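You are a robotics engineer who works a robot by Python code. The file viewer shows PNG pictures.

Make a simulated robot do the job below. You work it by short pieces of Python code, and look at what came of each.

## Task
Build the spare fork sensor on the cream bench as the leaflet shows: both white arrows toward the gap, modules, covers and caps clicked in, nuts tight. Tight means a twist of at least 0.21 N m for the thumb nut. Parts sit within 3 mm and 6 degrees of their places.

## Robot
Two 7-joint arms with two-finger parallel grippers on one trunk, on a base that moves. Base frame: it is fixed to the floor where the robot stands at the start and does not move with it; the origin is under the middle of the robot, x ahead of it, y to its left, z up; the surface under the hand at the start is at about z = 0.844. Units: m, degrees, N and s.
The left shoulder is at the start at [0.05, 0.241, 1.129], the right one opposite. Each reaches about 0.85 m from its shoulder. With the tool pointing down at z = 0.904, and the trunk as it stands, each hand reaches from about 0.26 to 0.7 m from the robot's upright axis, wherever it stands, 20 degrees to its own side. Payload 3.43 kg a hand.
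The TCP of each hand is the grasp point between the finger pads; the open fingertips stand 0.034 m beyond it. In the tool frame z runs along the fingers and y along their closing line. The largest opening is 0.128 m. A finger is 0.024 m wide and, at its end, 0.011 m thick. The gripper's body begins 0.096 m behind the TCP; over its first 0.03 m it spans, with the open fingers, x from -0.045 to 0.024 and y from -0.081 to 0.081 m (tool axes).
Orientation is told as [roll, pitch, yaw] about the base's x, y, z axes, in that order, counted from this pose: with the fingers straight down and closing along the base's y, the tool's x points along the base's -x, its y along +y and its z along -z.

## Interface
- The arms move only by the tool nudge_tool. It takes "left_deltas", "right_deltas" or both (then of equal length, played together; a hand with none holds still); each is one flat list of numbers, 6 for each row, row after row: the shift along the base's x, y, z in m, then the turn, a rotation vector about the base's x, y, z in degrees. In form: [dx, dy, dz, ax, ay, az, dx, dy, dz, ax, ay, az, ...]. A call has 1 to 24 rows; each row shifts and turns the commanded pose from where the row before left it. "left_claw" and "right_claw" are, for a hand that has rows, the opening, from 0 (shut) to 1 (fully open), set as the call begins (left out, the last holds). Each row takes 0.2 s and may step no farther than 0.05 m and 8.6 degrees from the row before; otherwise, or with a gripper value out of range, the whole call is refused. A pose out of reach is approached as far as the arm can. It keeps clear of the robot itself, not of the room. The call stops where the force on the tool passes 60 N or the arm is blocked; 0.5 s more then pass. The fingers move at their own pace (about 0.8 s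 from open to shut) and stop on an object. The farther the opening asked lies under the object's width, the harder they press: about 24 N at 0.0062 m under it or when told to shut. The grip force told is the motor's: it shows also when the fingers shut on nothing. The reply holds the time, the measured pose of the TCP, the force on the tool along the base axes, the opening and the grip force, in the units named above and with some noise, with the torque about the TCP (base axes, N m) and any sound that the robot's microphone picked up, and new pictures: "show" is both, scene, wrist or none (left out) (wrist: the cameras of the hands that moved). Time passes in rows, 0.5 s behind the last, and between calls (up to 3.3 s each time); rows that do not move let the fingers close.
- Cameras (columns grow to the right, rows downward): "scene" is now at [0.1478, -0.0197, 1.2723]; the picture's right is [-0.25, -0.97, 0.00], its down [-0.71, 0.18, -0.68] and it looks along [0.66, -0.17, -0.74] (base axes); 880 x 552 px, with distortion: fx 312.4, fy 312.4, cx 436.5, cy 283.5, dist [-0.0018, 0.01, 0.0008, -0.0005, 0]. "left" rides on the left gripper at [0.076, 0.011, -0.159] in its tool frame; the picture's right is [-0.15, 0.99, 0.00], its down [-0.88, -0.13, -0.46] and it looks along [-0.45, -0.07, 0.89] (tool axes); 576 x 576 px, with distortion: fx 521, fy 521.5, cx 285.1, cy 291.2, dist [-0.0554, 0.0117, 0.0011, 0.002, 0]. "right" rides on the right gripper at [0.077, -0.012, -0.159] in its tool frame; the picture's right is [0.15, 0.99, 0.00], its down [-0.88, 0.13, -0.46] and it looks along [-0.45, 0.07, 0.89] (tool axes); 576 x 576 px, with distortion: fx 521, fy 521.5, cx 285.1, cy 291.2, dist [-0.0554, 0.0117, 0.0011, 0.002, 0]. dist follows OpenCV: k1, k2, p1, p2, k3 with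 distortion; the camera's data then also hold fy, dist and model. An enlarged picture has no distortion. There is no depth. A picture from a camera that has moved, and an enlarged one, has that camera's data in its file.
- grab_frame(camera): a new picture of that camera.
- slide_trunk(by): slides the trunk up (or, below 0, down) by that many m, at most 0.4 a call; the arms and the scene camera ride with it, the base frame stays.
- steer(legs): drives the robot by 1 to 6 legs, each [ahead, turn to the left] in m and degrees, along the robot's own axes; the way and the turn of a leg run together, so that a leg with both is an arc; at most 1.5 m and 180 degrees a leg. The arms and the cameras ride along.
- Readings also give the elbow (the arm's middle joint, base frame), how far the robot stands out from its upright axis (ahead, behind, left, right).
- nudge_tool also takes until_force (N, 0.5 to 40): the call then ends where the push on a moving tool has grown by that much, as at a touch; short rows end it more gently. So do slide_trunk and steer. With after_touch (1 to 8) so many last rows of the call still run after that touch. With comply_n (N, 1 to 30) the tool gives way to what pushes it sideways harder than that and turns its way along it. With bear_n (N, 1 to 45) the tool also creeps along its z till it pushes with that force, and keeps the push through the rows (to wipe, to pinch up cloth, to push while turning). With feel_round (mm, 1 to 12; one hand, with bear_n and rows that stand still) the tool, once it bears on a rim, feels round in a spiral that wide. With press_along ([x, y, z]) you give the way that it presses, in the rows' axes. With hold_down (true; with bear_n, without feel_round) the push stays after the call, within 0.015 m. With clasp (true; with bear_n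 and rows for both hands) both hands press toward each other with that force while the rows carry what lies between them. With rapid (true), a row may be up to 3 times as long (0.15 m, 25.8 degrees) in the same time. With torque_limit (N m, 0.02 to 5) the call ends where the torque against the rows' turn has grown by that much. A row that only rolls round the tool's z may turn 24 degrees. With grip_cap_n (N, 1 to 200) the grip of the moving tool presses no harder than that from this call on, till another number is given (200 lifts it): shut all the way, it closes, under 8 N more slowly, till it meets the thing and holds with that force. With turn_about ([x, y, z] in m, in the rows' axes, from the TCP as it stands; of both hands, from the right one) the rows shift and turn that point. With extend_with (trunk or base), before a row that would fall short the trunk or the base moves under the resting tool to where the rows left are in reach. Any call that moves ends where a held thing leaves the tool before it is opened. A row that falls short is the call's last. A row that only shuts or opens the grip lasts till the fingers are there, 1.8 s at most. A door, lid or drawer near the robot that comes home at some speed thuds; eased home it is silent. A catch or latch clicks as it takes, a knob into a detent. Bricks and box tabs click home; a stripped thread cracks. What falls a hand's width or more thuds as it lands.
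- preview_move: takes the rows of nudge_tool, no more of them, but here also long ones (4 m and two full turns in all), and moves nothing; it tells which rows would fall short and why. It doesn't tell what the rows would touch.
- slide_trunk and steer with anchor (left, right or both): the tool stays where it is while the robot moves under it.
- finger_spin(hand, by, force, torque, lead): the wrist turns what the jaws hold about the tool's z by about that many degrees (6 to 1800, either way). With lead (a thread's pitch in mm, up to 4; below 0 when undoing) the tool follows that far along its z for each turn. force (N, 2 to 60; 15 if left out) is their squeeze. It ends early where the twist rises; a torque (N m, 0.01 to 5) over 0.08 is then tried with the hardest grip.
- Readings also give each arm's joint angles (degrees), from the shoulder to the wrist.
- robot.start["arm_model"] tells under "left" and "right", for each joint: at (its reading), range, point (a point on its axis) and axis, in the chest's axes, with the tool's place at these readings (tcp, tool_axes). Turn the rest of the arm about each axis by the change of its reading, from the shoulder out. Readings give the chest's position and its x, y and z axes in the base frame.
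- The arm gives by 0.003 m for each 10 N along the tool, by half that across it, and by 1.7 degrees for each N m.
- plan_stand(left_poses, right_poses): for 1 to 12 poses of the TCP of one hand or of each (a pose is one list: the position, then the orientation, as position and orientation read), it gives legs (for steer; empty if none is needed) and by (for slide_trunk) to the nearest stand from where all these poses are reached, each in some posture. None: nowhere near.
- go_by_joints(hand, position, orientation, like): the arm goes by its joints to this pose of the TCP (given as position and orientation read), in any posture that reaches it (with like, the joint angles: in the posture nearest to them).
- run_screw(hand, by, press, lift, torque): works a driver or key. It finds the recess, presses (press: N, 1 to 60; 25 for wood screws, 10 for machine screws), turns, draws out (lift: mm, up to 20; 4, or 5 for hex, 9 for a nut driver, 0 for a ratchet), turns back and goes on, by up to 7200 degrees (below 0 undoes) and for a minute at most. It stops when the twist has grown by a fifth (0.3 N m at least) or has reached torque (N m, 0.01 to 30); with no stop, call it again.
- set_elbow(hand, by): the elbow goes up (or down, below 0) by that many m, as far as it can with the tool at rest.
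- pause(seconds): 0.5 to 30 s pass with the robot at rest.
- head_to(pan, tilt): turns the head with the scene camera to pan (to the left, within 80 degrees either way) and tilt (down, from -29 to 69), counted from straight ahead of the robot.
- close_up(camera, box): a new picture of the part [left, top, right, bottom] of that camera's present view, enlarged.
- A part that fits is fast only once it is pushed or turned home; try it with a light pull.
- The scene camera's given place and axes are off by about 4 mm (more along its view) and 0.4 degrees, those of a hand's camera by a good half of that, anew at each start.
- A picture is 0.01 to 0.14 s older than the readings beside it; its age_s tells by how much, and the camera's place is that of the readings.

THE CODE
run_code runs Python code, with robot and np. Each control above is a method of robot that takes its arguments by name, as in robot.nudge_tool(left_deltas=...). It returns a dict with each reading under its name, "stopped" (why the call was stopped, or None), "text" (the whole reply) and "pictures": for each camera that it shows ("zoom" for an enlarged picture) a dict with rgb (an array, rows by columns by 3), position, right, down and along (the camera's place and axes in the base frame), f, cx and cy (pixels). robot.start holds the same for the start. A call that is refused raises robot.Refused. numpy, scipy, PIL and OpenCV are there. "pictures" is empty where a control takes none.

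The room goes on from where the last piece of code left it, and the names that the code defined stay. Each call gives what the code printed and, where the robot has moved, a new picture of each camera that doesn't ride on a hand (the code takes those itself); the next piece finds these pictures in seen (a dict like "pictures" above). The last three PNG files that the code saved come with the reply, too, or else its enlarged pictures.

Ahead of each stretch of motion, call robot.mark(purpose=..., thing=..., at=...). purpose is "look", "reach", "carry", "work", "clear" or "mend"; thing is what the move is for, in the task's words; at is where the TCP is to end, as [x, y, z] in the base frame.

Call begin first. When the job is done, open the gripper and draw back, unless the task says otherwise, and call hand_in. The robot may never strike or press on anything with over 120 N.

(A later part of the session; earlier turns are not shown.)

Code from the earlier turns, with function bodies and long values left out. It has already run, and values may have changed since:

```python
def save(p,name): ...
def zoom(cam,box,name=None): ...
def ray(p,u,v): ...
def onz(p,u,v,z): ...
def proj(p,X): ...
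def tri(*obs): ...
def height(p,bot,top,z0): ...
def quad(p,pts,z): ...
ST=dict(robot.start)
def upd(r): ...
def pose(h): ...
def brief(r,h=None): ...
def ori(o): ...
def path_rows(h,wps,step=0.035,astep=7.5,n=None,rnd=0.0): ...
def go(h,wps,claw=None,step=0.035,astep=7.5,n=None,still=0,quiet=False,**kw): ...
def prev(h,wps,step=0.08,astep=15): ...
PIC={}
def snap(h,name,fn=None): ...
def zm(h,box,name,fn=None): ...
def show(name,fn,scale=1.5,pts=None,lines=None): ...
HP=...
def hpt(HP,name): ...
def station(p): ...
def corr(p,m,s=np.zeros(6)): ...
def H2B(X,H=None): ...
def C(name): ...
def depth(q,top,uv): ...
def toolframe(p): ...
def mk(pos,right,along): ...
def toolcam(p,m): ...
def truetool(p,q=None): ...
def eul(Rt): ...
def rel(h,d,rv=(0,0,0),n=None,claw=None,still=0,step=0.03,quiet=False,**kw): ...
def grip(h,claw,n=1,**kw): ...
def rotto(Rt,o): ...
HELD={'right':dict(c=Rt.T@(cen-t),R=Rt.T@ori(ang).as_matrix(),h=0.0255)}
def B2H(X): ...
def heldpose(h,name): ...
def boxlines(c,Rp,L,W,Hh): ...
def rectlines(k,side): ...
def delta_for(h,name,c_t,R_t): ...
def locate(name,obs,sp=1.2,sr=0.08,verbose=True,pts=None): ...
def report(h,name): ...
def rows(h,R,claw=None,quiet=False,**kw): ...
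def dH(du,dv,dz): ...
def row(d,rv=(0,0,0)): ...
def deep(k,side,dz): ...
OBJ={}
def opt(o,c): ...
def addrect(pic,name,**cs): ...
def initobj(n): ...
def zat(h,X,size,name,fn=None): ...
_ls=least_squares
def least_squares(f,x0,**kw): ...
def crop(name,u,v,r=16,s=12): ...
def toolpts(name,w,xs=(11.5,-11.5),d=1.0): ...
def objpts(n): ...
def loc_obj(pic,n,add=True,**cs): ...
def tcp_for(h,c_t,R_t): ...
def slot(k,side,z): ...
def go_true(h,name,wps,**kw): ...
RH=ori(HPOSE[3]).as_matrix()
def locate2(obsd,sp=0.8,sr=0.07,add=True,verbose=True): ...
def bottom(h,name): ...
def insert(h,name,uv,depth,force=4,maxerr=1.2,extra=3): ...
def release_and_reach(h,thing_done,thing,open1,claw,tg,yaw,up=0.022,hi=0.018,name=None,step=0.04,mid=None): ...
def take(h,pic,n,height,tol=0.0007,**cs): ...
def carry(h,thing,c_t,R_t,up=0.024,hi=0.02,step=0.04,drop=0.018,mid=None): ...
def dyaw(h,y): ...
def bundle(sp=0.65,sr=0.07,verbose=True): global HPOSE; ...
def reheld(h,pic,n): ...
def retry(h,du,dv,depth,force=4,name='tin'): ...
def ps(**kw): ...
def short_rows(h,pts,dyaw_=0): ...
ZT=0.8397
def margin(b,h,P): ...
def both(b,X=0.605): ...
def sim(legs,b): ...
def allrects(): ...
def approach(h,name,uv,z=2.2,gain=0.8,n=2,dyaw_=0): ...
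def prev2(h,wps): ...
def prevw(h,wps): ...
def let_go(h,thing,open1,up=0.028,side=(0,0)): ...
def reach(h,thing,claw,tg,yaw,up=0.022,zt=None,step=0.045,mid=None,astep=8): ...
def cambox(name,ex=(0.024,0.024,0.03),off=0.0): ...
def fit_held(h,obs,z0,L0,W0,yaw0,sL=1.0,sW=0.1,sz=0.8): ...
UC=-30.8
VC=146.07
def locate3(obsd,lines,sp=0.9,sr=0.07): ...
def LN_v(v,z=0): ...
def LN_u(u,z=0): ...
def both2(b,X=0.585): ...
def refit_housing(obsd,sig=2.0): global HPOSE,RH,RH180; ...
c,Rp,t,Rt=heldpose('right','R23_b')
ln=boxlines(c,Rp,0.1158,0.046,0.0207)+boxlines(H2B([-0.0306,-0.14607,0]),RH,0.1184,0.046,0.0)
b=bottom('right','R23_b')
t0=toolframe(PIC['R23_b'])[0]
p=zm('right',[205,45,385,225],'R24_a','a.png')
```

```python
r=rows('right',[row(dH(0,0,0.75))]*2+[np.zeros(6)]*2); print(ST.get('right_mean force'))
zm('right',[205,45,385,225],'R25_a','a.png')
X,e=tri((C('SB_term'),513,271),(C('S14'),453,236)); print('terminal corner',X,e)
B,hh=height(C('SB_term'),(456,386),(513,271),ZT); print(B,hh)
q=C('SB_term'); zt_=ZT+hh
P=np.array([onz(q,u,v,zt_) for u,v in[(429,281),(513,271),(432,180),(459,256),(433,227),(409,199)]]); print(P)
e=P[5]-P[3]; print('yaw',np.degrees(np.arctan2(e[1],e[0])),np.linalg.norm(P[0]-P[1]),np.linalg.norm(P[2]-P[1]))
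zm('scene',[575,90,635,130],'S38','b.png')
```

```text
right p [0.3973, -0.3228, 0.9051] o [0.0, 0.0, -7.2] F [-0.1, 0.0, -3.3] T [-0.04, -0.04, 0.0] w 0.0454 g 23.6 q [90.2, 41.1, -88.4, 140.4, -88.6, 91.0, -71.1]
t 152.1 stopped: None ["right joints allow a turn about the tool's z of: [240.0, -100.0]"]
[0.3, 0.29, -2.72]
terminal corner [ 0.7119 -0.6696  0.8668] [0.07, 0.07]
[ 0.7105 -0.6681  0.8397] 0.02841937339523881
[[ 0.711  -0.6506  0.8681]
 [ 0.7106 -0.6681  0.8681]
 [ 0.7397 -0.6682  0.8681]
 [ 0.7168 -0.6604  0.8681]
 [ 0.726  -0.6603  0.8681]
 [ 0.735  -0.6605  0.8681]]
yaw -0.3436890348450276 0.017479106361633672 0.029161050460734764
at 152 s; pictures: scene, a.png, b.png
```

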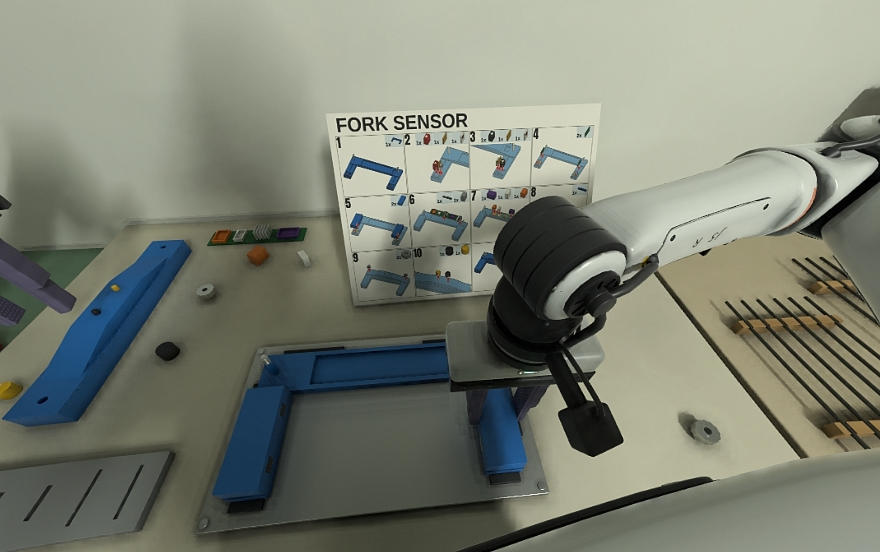

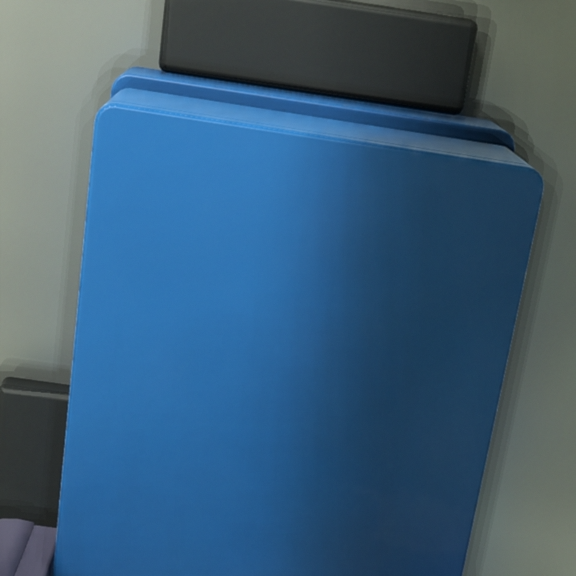

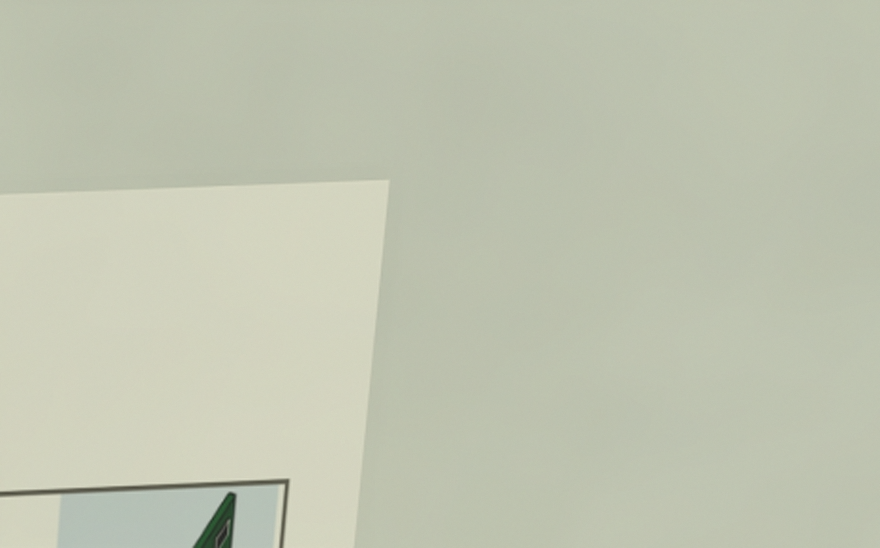

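```python
print(tri((C('S38'),389,180),(C('leaf'),744,23)), tri((C('S38'),389,180),(C('leaf2'),870,-95)) if 0 else '')
OBJ['term']=np.array([726.2,-660.3,867.3,-0.3,30,18.])
tg=np.array([0.7262,-0.663,0.8673+0.034-0.010]); pk=slot('term','0',0.05)
W=[(pose('right')[0]+[0,0,0.05],None),([0.47,-0.56,0.96],-150),([0.56,-0.68,0.95],-270.3),(tg+[-0.01,-0.01,0.04],-270.3),(tg,-270.3),(tg+[-0.01,-0.01,0.04],-270.3),([0.55,-0.67,0.96],-270.3),(pk+[0,-0.05,0.07],-277),(pk+[0,0,0.05],-277),(pk-[0,0,0.01],-277)]
print(prevw('right',W))
show('R19_p','a.png',1); show('SB_purple','b.png',1); show('SA_purple','c.png',1)
```

```text
(array([ 0.7399, -0.5799,  1.1059]), [0.26, 0.26]) 
every row is in reach
at 152 s; pictures: scene, a.png, b.png, c.png
```

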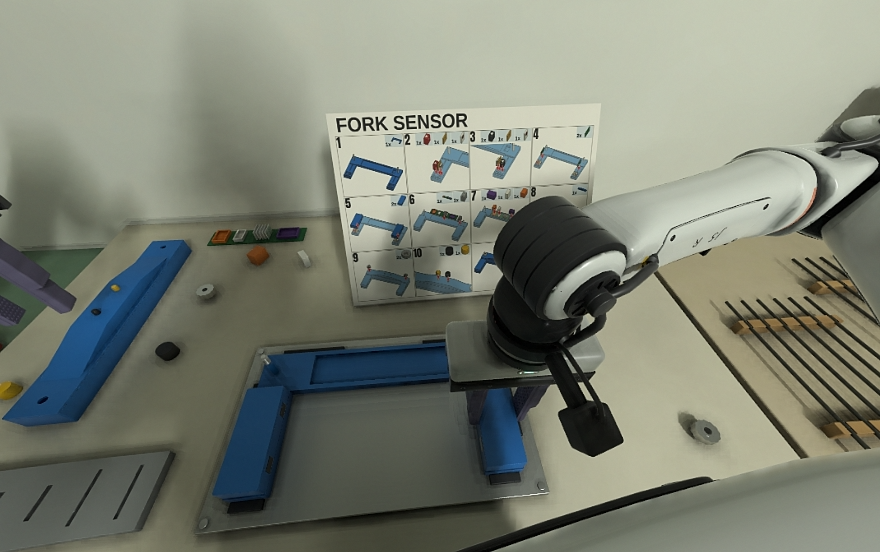

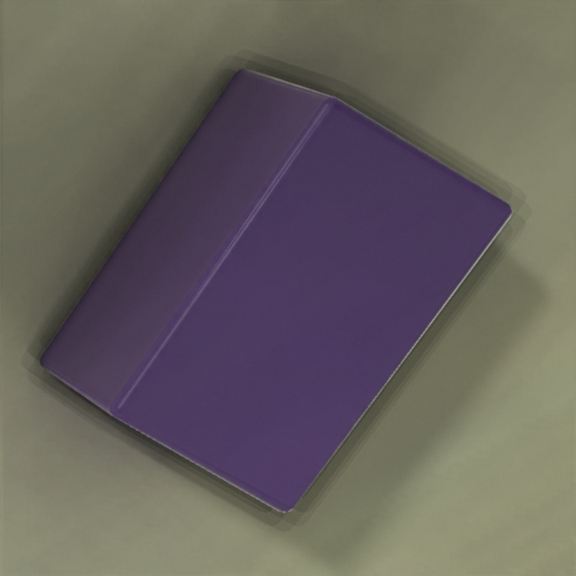

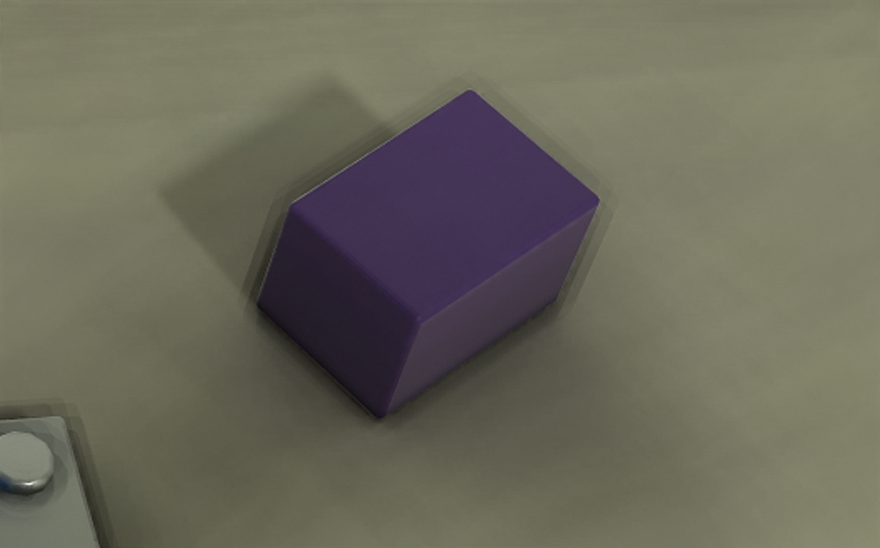

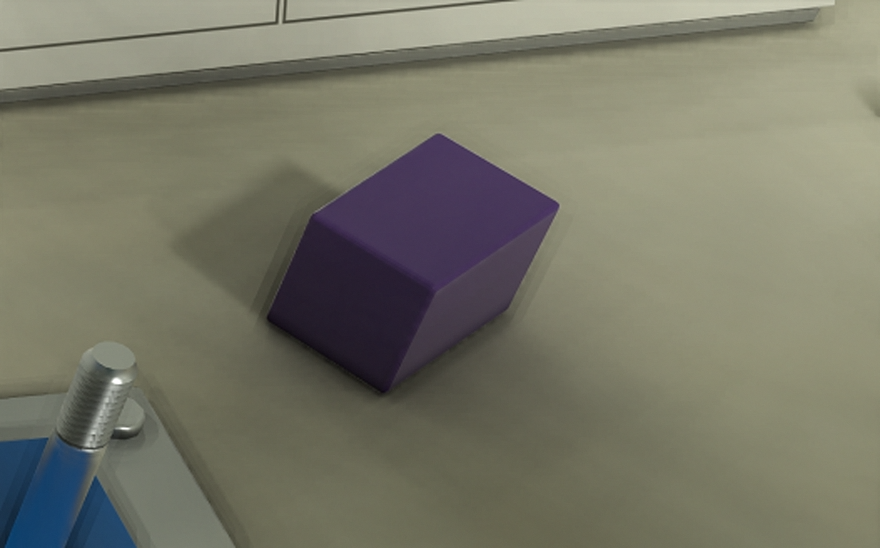

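```python
rows('right',[row(dH(0,0,-1.5))],quiet=True)
let_go('right','right prong cover',0.46,up=0.035)
robot.mark(purpose='reach',thing='terminal block',at=list(tg))
p0=pose('right')[0]
go('right',[(p0+[0.005,-0.02,0.02],-20),([0.47,-0.56,0.96],-170),([0.55,-0.675,0.95],-270.3)],claw=0.36,step=0.04,astep=14,rapid=True)
go('right',[(tg+[-0.012,-0.012,0.04],-270.3)],step=0.03,still=1)
snap('right','R26','a.png'); zm('scene',[540,60,760,260],'S39','b.png')
```

```text
right p [0.549, -0.675, 0.9488] o [0.2, -0.3, 89.4] F [0.4, -0.8, -0.1] T [-0.01, 0.01, 0.01] w 0.0463 g 0.1 q [98.9, 81.5, -90.8, 95.8, -87.5, 98.0, 107.4]
t 158.9 stopped: None ["right joints allow a turn about the tool's z of: [60.0, -280.0]"]
right p [0.7148, -0.6738, 0.932] o [-0.1, 0.1, 90.1] F [0.8, -0.9, 0.0] T [0.03, 0.0, 0.04] w 0.0463 g 0.1 q [93.9, 47.6, -90.1, 44.3, -90.3, 93.7, 89.0]
t 161.4 stopped: None ["right joints allow a turn about the tool's z of: [80.0, -260.0]"]
at 161 s; pictures: scene, a.png, b.png
```

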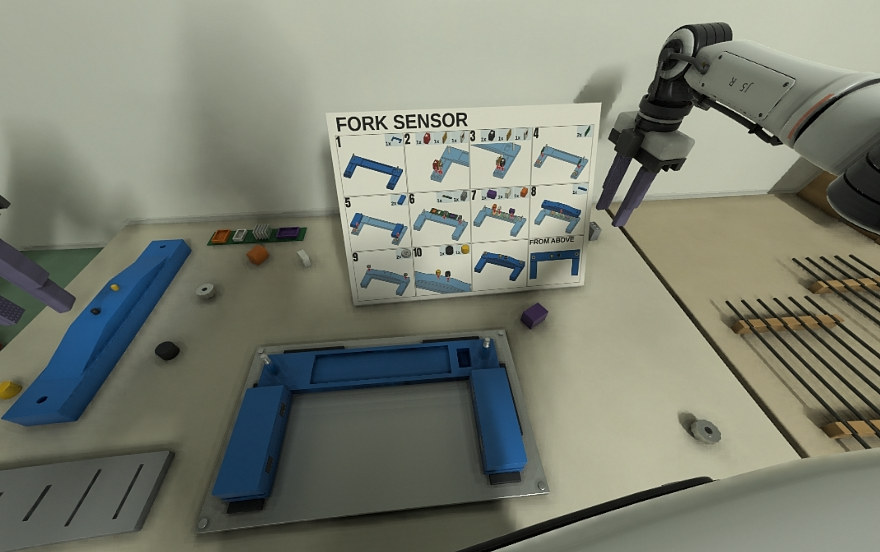

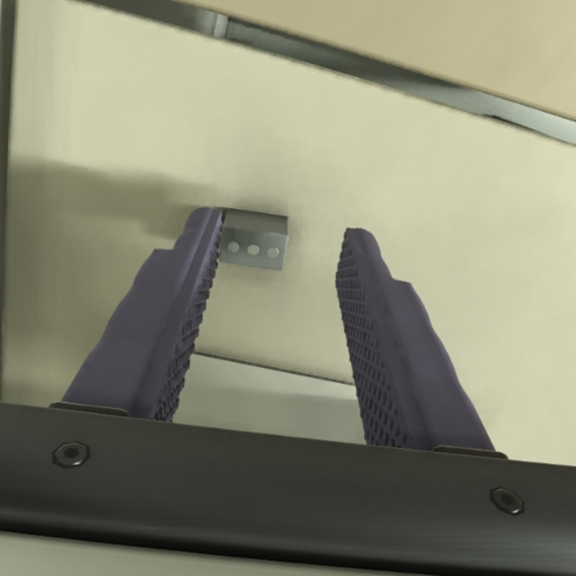

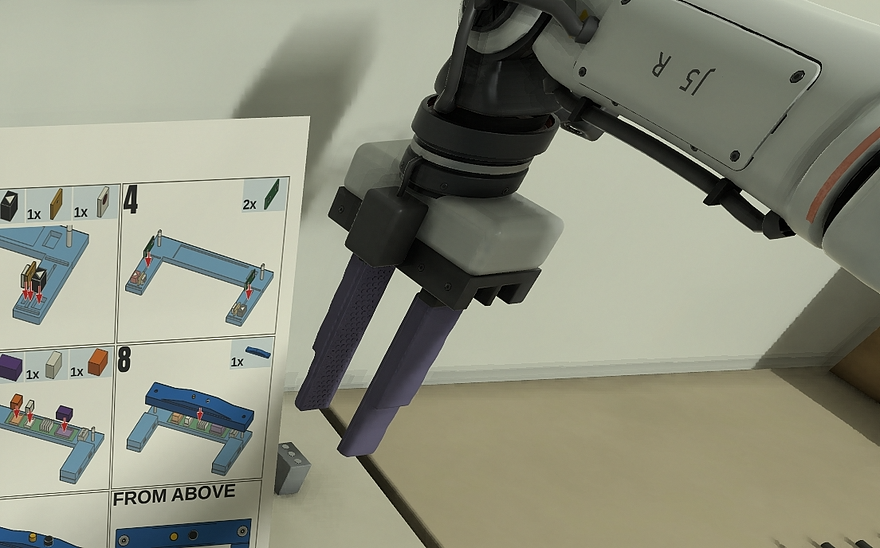

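```python
zm('right',[200,185,310,295],'R26_z','a.png')
t,Rt=truetool(PIC['R26_z']); print(t,eul(Rt))
o=OBJ['term']; show(C('R26_z'),'b.png',1.3,lines=boxlines(o[:3]/1000,ori(o[3]).as_matrix(),0.03,0.018,0.0275))
```

```text
[ 0.7129 -0.673   0.9313] [-0.0564  0.2816 90.194 ]
at 161 s; pictures: a.png, b.png
```

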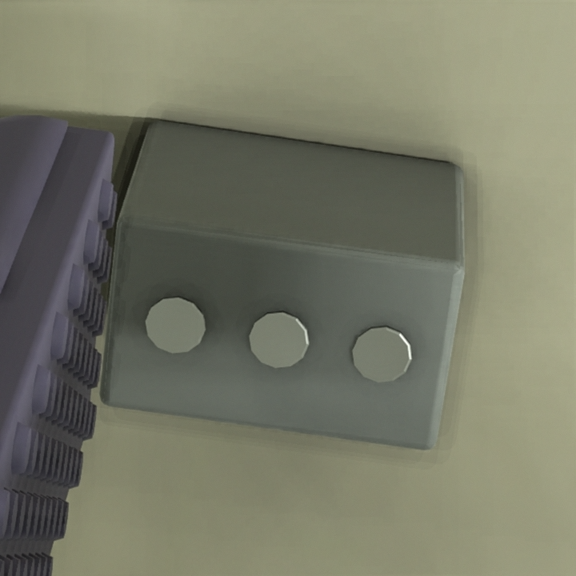

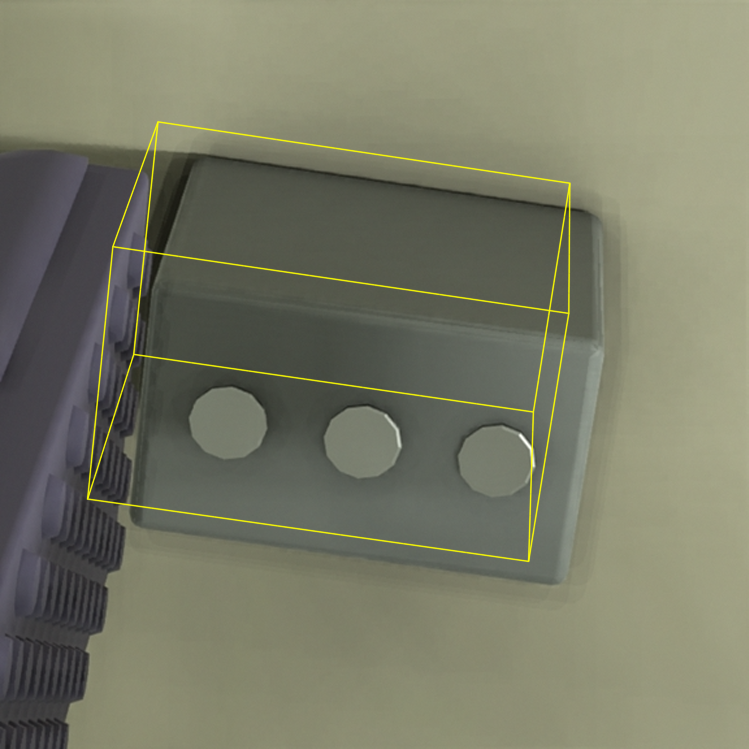

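```python
for a,b in[((175,325),(409,199)),((279,339),(433,227)),((382,354),(459,256))]: print(tri((C('R26_z'),*a),(C('SB_term'),*b)))
x,c,Rr=fit_held('right',[('R26_z','br',(117,220)),('R26_z','fr',(467,264)),('R26_z','fl',(435,451)),('R26_z','bl',(99,404))],868.2,30,18,-0.3,sL=0.1,sz=1.5)
print('height',height(C('R26_z'),(463,162),(467,264),ZT)); OBJ['term']=x
tg=x[:3]/1000+[0,-0.0015,0.034-0.010]
robot.mark(purpose='reach',thing='terminal block',at=list(tg))
d=tg-t; rv=rotto(Rt,x[3]+90)
rows('right',[row(d*[0.5,0.5,0.15],rv*0.5),row(d*[0.5,0.5,0.25],rv*0.5),row(d*[0,0,0.3]),row(d*[0,0,0.3]),np.zeros(6)])
zm('right',[210,180,360,330],'R27_z','a.png')
```

```text
(array([ 0.7327, -0.6589,  0.8697]), [0.47, 0.47])
(array([ 0.7238, -0.6589,  0.8696]), [0.52, 0.52])
(array([ 0.7147, -0.6589,  0.8696]), [0.39, 0.39])
rect [ 723.35 -658.12  866.33    0.2    30.02   17.86] res [ 0.5 -3.5 -1.5  0.3  0.9  0.5  0.1  2.8] in tool [-15.19 -10.43  64.92] tool [-0.06  0.28 90.19]
height (array([ 0.7085, -0.6674,  0.8397]), np.float64(0.027516433529619744))
right p [0.7259, -0.6594, 0.8907] o [-0.1, 0.1, 90.0] F [-0.4, -0.5, -0.1] T [-0.03, 0.03, 0.02] w 0.0463 g 0.0 q [89.4, 45.1, -90.1, 42.6, -90.1, 89.2, 89.9]
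t 162.8 stopped: None ["right joints allow a turn about the tool's z of: [80.0, -260.0]"]
at 163 s; pictures: scene, a.png
```

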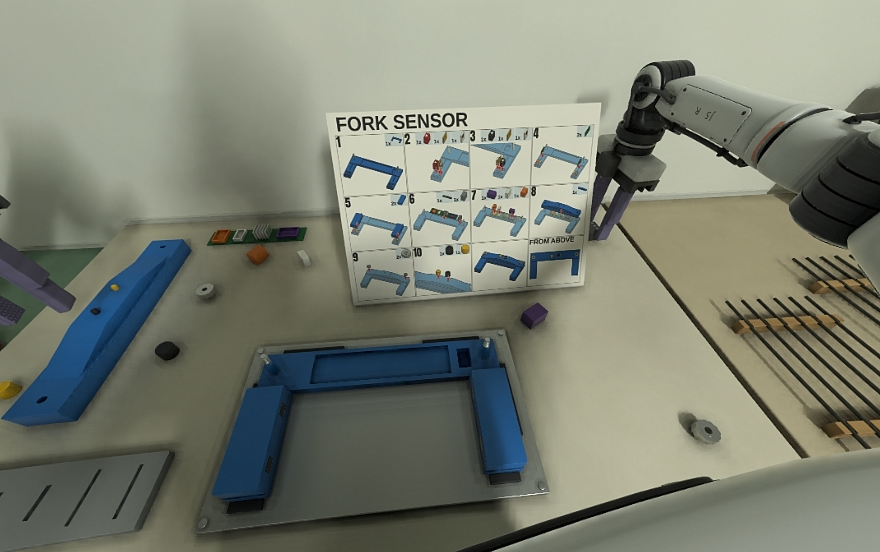

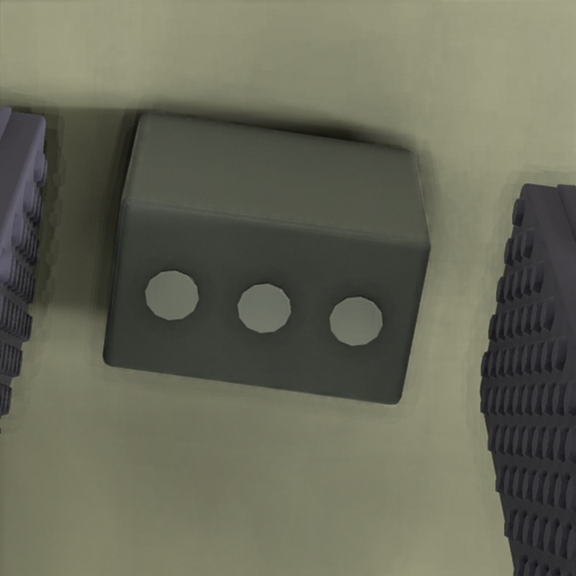

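```python
x,c,Rr=fit_held('right',[('R27_z','br',(121,198)),('R27_z','fr',(432,243)),('R27_z','fl',(400,406)),('R27_z','bl',(101,364))],867.7,30,18,0.2,sL=0.1,sz=0.7)
grip('right',0)
zm('right',[210,180,360,330],'R28_z','a.png')
c[1]=0; HELD['right']=dict(c=c,R=Rr,h=0.028)
c_,Rp,t,Rt=heldpose('right','R28_z'); show(C('R28_z'),'b.png',1.3,lines=boxlines(c_,Rp,0.03,0.018,0.028))
```

```text
rect [ 723.67 -658.2   867.2    -0.39   30.01   17.88] res [ 0.4 -1.3  0.3 -1.3 -0.5  1.1 -0.3  1.7] in tool [-0.75 -0.38 23.66] tool [-0.11  0.23 90.04]
right p [0.7259, -0.6595, 0.8904] o [-0.1, 0.1, 90.0] F [1.0, 0.9, -0.2] T [0.02, -0.02, 0.01] w 0.0292 g 24.0 q [89.3, 45.1, -90.1, 42.6, -90.1, 89.2, 89.9]
t 163.8 stopped: None ["right joints allow a turn about the tool's z of: [80.0, -260.0]"]
at 164 s; pictures: scene, a.png, b.png
```

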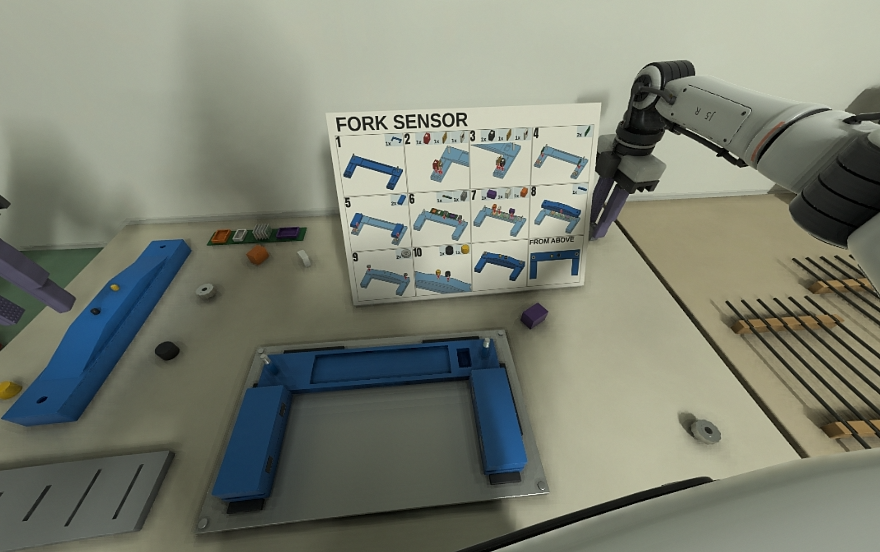

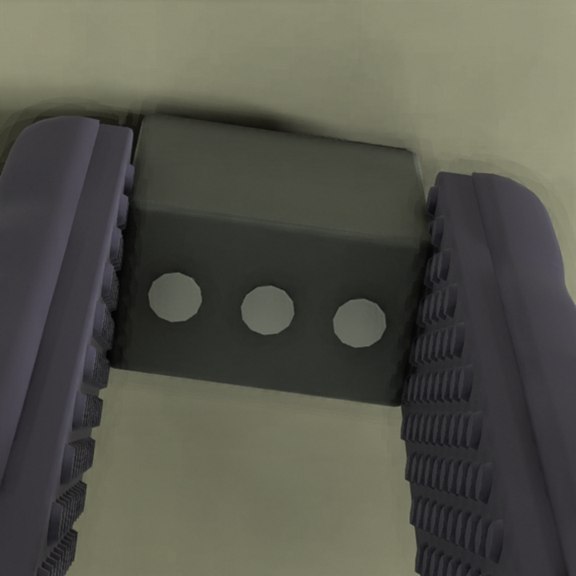

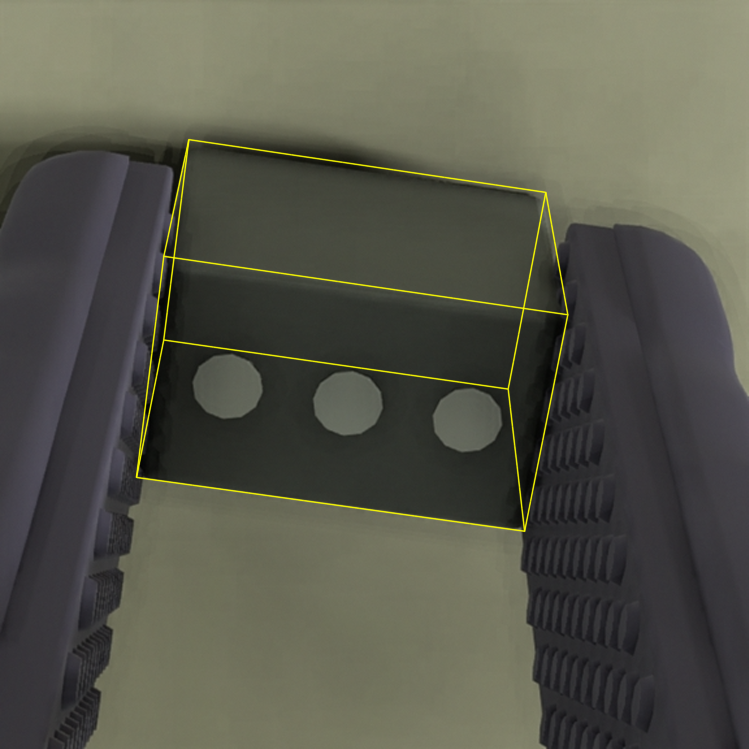

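```python
HELD['right']['R']=Rt.T@ori(eul(Rt)[2]-90).as_matrix(); HELD['right']['h']=0.0275; HELD['right']['c'][0]-=0.0001
tg,e=tcp_for('right',slot('term','0',0.0275+0.008),RH); e[2]-=360; print(tg,e)
p0=toolframe(snap('right','_tmp'))[0]
robot.mark(purpose='carry',thing='terminal block',at=list(tg-[0,0,0.017]))
go_true('right','_tmp',[(p0+[-0.003,-0.003,0.02],None),(p0+[-0.04,-0.012,0.05],None),([0.56,-0.66,0.96],-272),([0.505,-0.58,0.975],-274),(np.r_[tg[:2]+[0,-0.012],0.978],list(e)),(tg+[0,0,0.04],list(e)),(tg,list(e))],step=0.04,still=1)
snap('right','R29','c.png'); zm('right',[200,130,380,310],'R29_z','a.png'); zm('scene',[430,325,520,395],'S40','b.png')
```

```text
[ 0.4849 -0.3091  0.9207] [  -0.1088    0.2418 -276.9715]
right p [0.4879, -0.3096, 0.9203] o [0.0, 0.1, 83.0] F [-0.4, 0.7, -0.3] T [0.01, 0.01, 0.0] w 0.0292 g 23.8 q [133.5, 24.2, -133.3, 121.6, -62.1, 54.9, 172.2]
t 168.2 stopped: None ["right joints allow a turn about the tool's z of: [10.0, -350.0]"]
at 168 s; pictures: scene, c.png, a.png, b.png
```

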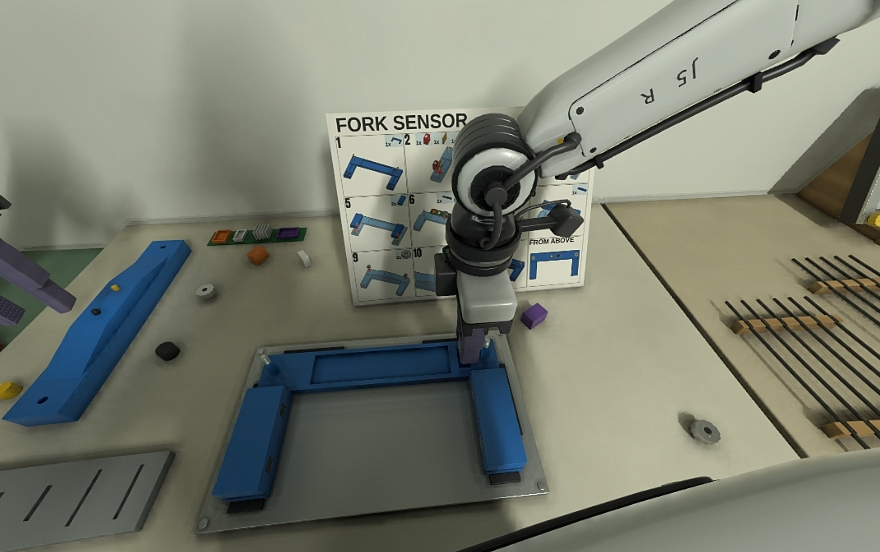

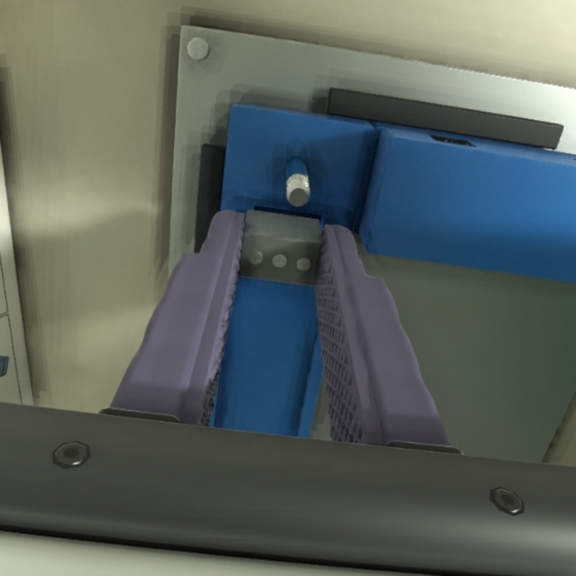

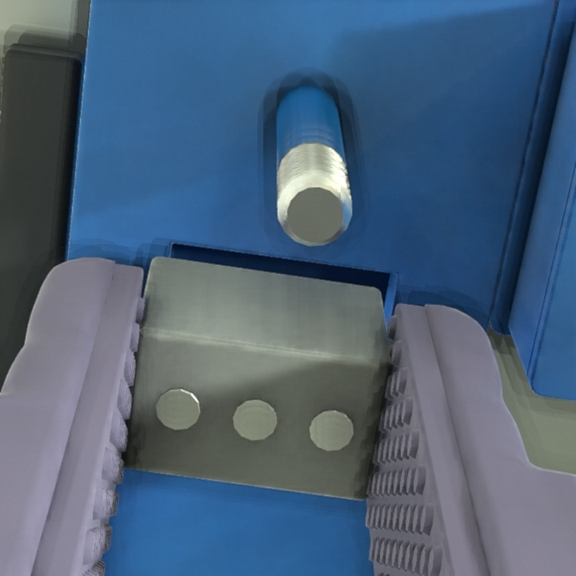

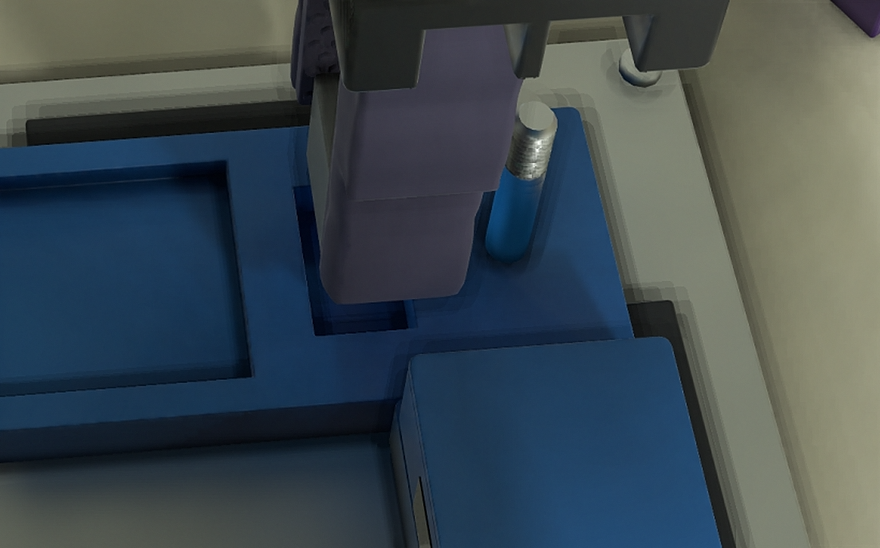

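```python
locate2({'R29_z':{'term.0.br':(169,241),'term.0.fr':(399,273),'stud.R.t':(315,213)},'R29':{'boltBR':(198,48)}},add=False,sp=0.9)
report('right','R29_z'); print(HP['term'])
c_,Rp,t,Rt=heldpose('right','R29_z'); show(C('R29_z'),'b.png',1.3,lines=boxlines(c_,Rp,0.03,0.018,0.0275)+rectlines('term','0'))
approach('right','R29_z',HP['term'][:2],gain=0.8,z=2.5)
zm('right',[200,130,380,310],'R30_z','a.png')
```

```text
station [ 1.57 -0.43 -1.26  0.02 -0.03 -0.  ] res px [ 0.9  0.4 -1.   0.3  0.  -0.7 -0.2  0.1]
tool [ 0.4872 -0.3106  0.9204] [-0.04  0.12 82.97] | bottom in H [  60.34 -121.29    7.7 ] rot in H [ 0.12  0.07 -0.06]
[  57.9223 -120.1646   30.9323   19.0311]
cmd [-1.81  1.13 -5.2 ]
right p [0.4858, -0.3089, 0.9154] o [0.1, 0.3, 83.0] F [-0.3, 0.0, -1.0] T [0.0, 0.02, 0.0] w 0.0292 g 23.4 q [134.0, 22.8, -134.7, 122.0, -61.7, 52.9, 172.4]
t 168.9 stopped: None ["right joints allow a turn about the tool's z of: [10.0, -350.0]"]
at 169 s; pictures: scene, b.png, a.png
```

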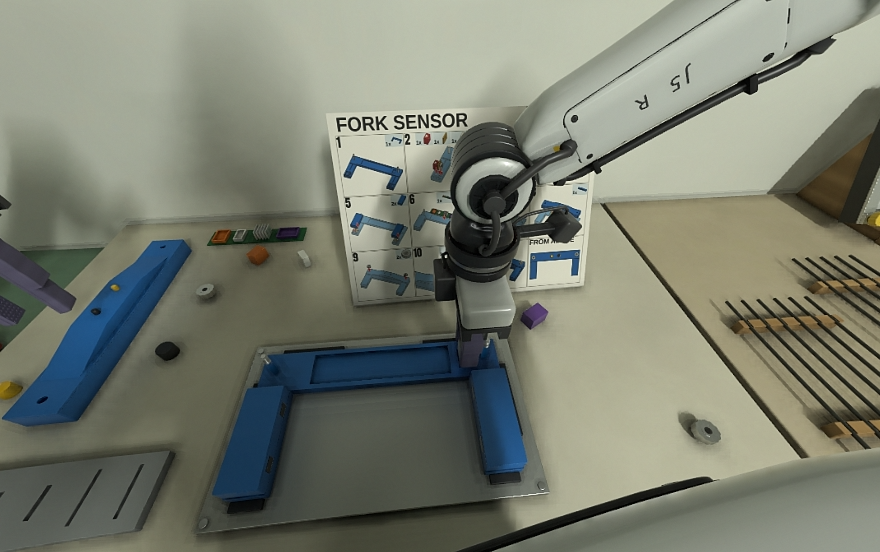

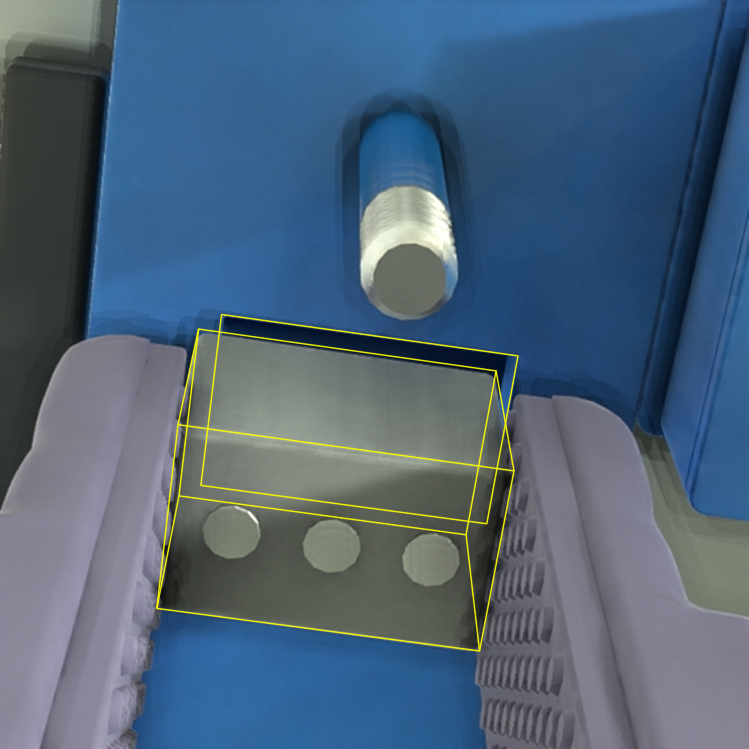

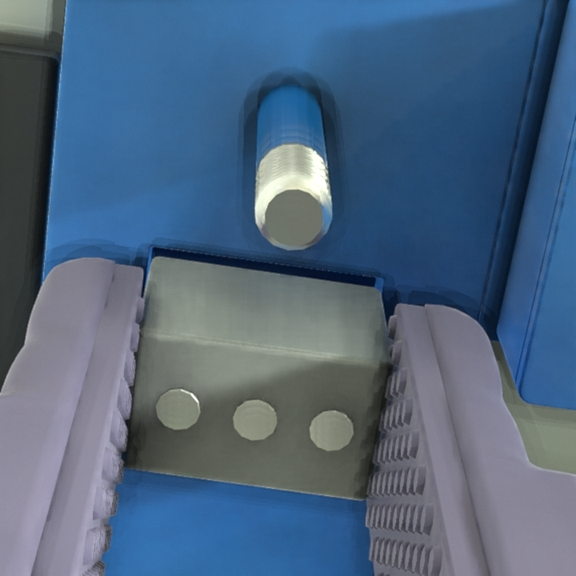

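```python
locate2({'R30_z':{'term.0.br':(149,245),'term.0.fr':(384,277),'stud.R.t':(294,217)}},add=False,sp=0.9)
report('right','R30_z')
robot.mark(purpose='work',thing='terminal block',at=[0.485,-0.309,0.904])
insert('right','R30_z',HP['term'][:2],9,force=6)
```

```text
station [-0.03 -0.72  0.01  0.04  0.01  0.  ] res px [ 0.1  0.4 -0.   0.7 -0.1 -1. ]
tool [ 0.485  -0.3092  0.9141] [ 0.03  0.14 82.89] | bottom in H [  57.86 -120.2     1.47] rot in H [ 0.1   0.13 -0.14]
bottom [  57.86 -120.2     1.47] error [0.06 0.03]
right p [0.487, -0.3098, 0.9028] o [-0.2, 0.1, 83.0] F [-0.2, -0.6, 2.4] T [-0.06, -0.02, 0.01] w 0.0292 g 23.4 q [133.9, 20.6, -137.7, 122.2, -62.2, 49.0, 172.5]
t 170.8 stopped: None ["right joints allow a turn about the tool's z of: [10.0, -350.0]"]
moved [ -1.    -1.61 -11.56] bottom z now -10.1
at 171 s; pictures: scene, a.png
```

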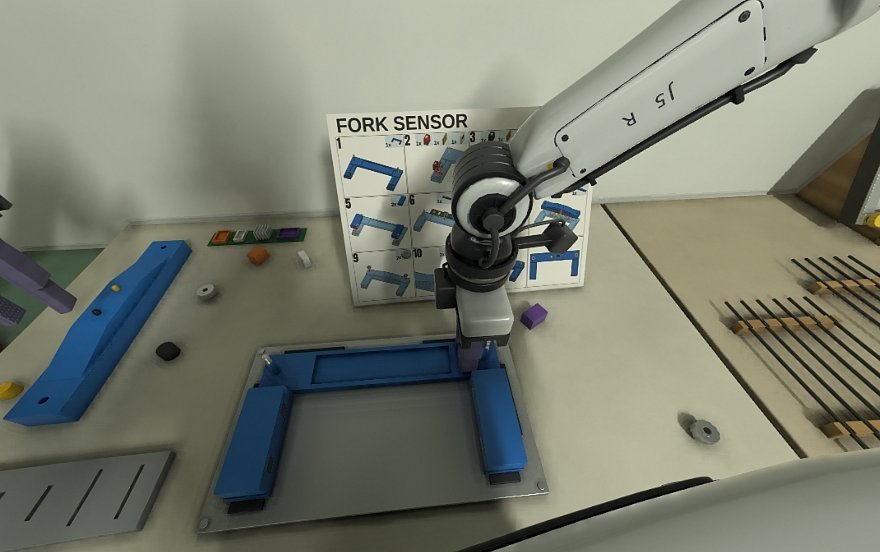

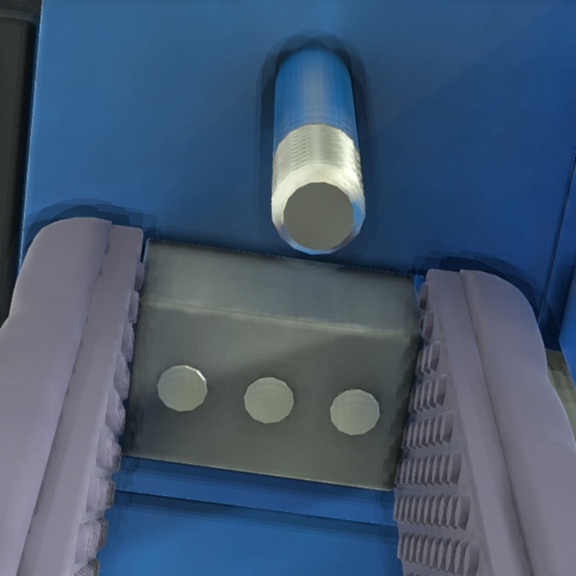

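```python
t0=toolframe(snap('right','_tmp'))[0]
r=rows('right',[row(dH(0,0,-1.5))]*5,until_force=10)
p=zm('right',[205,150,365,310],'R31_z','a.png'); print((toolframe(p)[0]-t0)*1000)
```

```text
right p [0.487, -0.3098, 0.9028] o [-0.1, 0.0, 83.0] F [-0.7, 0.4, 1.0] T [-0.05, -0.02, 0.0] w 0.0292 g 24.0 q [133.9, 20.7, -137.6, 122.3, -62.1, 49.0, 172.5]
t 172.2 stopped: stopped in row 5 (right hand): the force on the tool changed by as much as was asked; the commanded pose now lies on the row's line, as far along as the tool got ["right joints allow a turn about the tool's z of: [10.0, -350.0]", "stopped in row 5 (right hand): the force on the tool changed by as much as was asked; the commanded pose now lies on the row's line, as far along as the tool got"]
[-0.0048 -0.0309  0.0331]
at 172 s; pictures: scene, a.png
```

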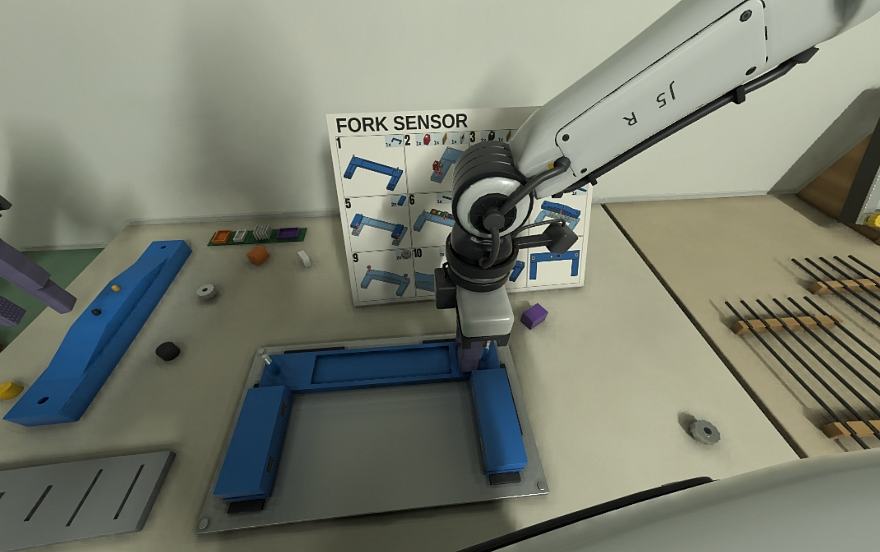

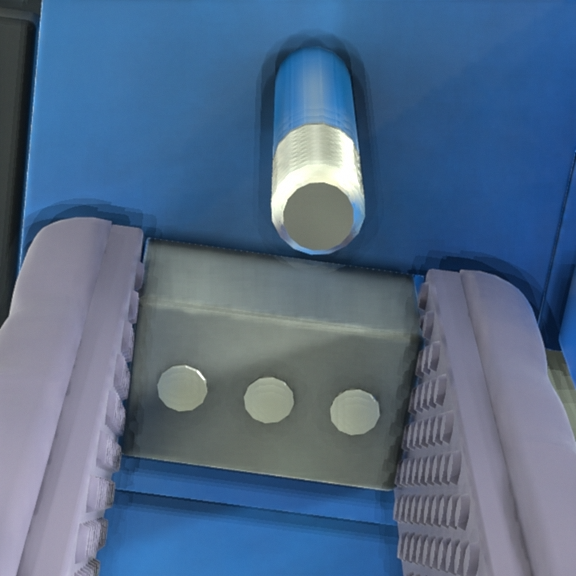

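```python
let_go('right','terminal block',0.265,up=0.055)
robot.mark(purpose='reach',thing='purple module',at=[0.54,-0.44,0.885])
p0=pose('right')[0]
go('right',[(p0+[0,-0.015,0.02],-265),([0.51,-0.39,0.985],-39)],claw=0.3,step=0.04,astep=14,rapid=True)
def fit_obj(name,obs,extra=None):
    P={c:tri(*[(C(n),*o[c]) for n,o in obs.items() if c in o])[0]*1000 for c in('fl','fr','bl','br')}
    e=P['bl']+P['br']-P['fl']-P['fr']; w=P['fl']+P['bl']-P['fr']-P['br']
    x0=np.r_[sum(P.values())/4,np.degrees(np.arctan2(e[1],e[0])),np.linalg.norm(e[:2])/2,np.linalg.norm(w[:2])/2]
    f=lambda x:np.concatenate([proj(C(n),opt(x,c))[0]-uv for n,o in obs.items() for c,uv in o.items()])
    r=_ls(f,x0); OBJ[name]=r.x; print(name,r.x.round(2),'rms',np.sqrt((r.fun**2).mean()).round(1))
fit_obj('pur',{'SB_purple':dict(fl=(289,207),bl=(471,88),br=(601,199),fr=(420,321)),'SA_purple':dict(fl=(312,215),bl=(438,132),br=(561,205),fr=(434,291)),'R19_p':dict(fr=(333,96),fl=(514,208),bl=(290,515),br=(112,414))})
fit_obj('sink',{'SA_board':dict(bl=(408,131),br=(504,125),fr=(499,178),fl=(401,183)),'SB_board':dict(bl=(411,121),br=(504,116),fr=(477,177),fl=(383,181))})
fit_obj('pcb',{'SA_board':dict(fl=(51,290),fr=(772,242),br=(770,157),bl=(76,202)),'SB_board':dict(fl=(48,274),fr=(755,237),br=(782,143),bl=(107,177))})
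fit_obj('sO',{'SA_board':dict(fl=(99,247),fr=(177,243),br=(189,186),bl=(115,190)),'SB_board':dict(fl=(96,233),fr=(166,231),br=(206,165),bl=(138,167))})
fit_obj('sW',{'SA_board':dict(fl=(256,234),fr=(303,231),br=(310,181),bl=(265,183)),'SB_board':dict(fl=(251,223),fr=(291,221),br=(322,163),bl=(282,165))})
fit_obj('sP',{'SA_board':dict(fl=(581,210),fr=(712,203),br=(711,158),bl=(581,165)),'SB_board':dict(fl=(572,203),fr=(696,197),br=(713,146),bl=(592,151))})
zm('scene',[430,325,520,395],'S41','a.png'); show('L32','b.png',1)
```

```text
right p [0.5104, -0.3901, 0.9844] o [0.2, 0.4, -38.7] F [0.2, 0.5, -0.1] T [0.01, -0.03, -0.01] w 0.0381 g 0.0 q [118.7, 50.9, -106.6, 119.6, -71.2, 86.4, -73.4]
t 178.0 stopped: None ["right joints allow a turn about the tool's z of: [260.0, -100.0]"]
pur [ 541.36 -445.81  862.95  -66.55   35.68   23.44] rms 1.6
sink [866.62  32.88 861.76  -6.6   27.68  26.22] rms 0.6
pcb [868.63  46.04 840.98  -6.68  44.07 196.33] rms 0.5
sO [877.64 119.5  848.4   -7.37  29.62  19.95] rms 1.4
sW [872.65  81.97 848.65  -6.33  26.36  11.87] rms 1.2
sP [862.47 -17.63 847.64  -6.73  23.82  35.81] rms 1.3
at 178 s; pictures: scene, a.png, b.png
```

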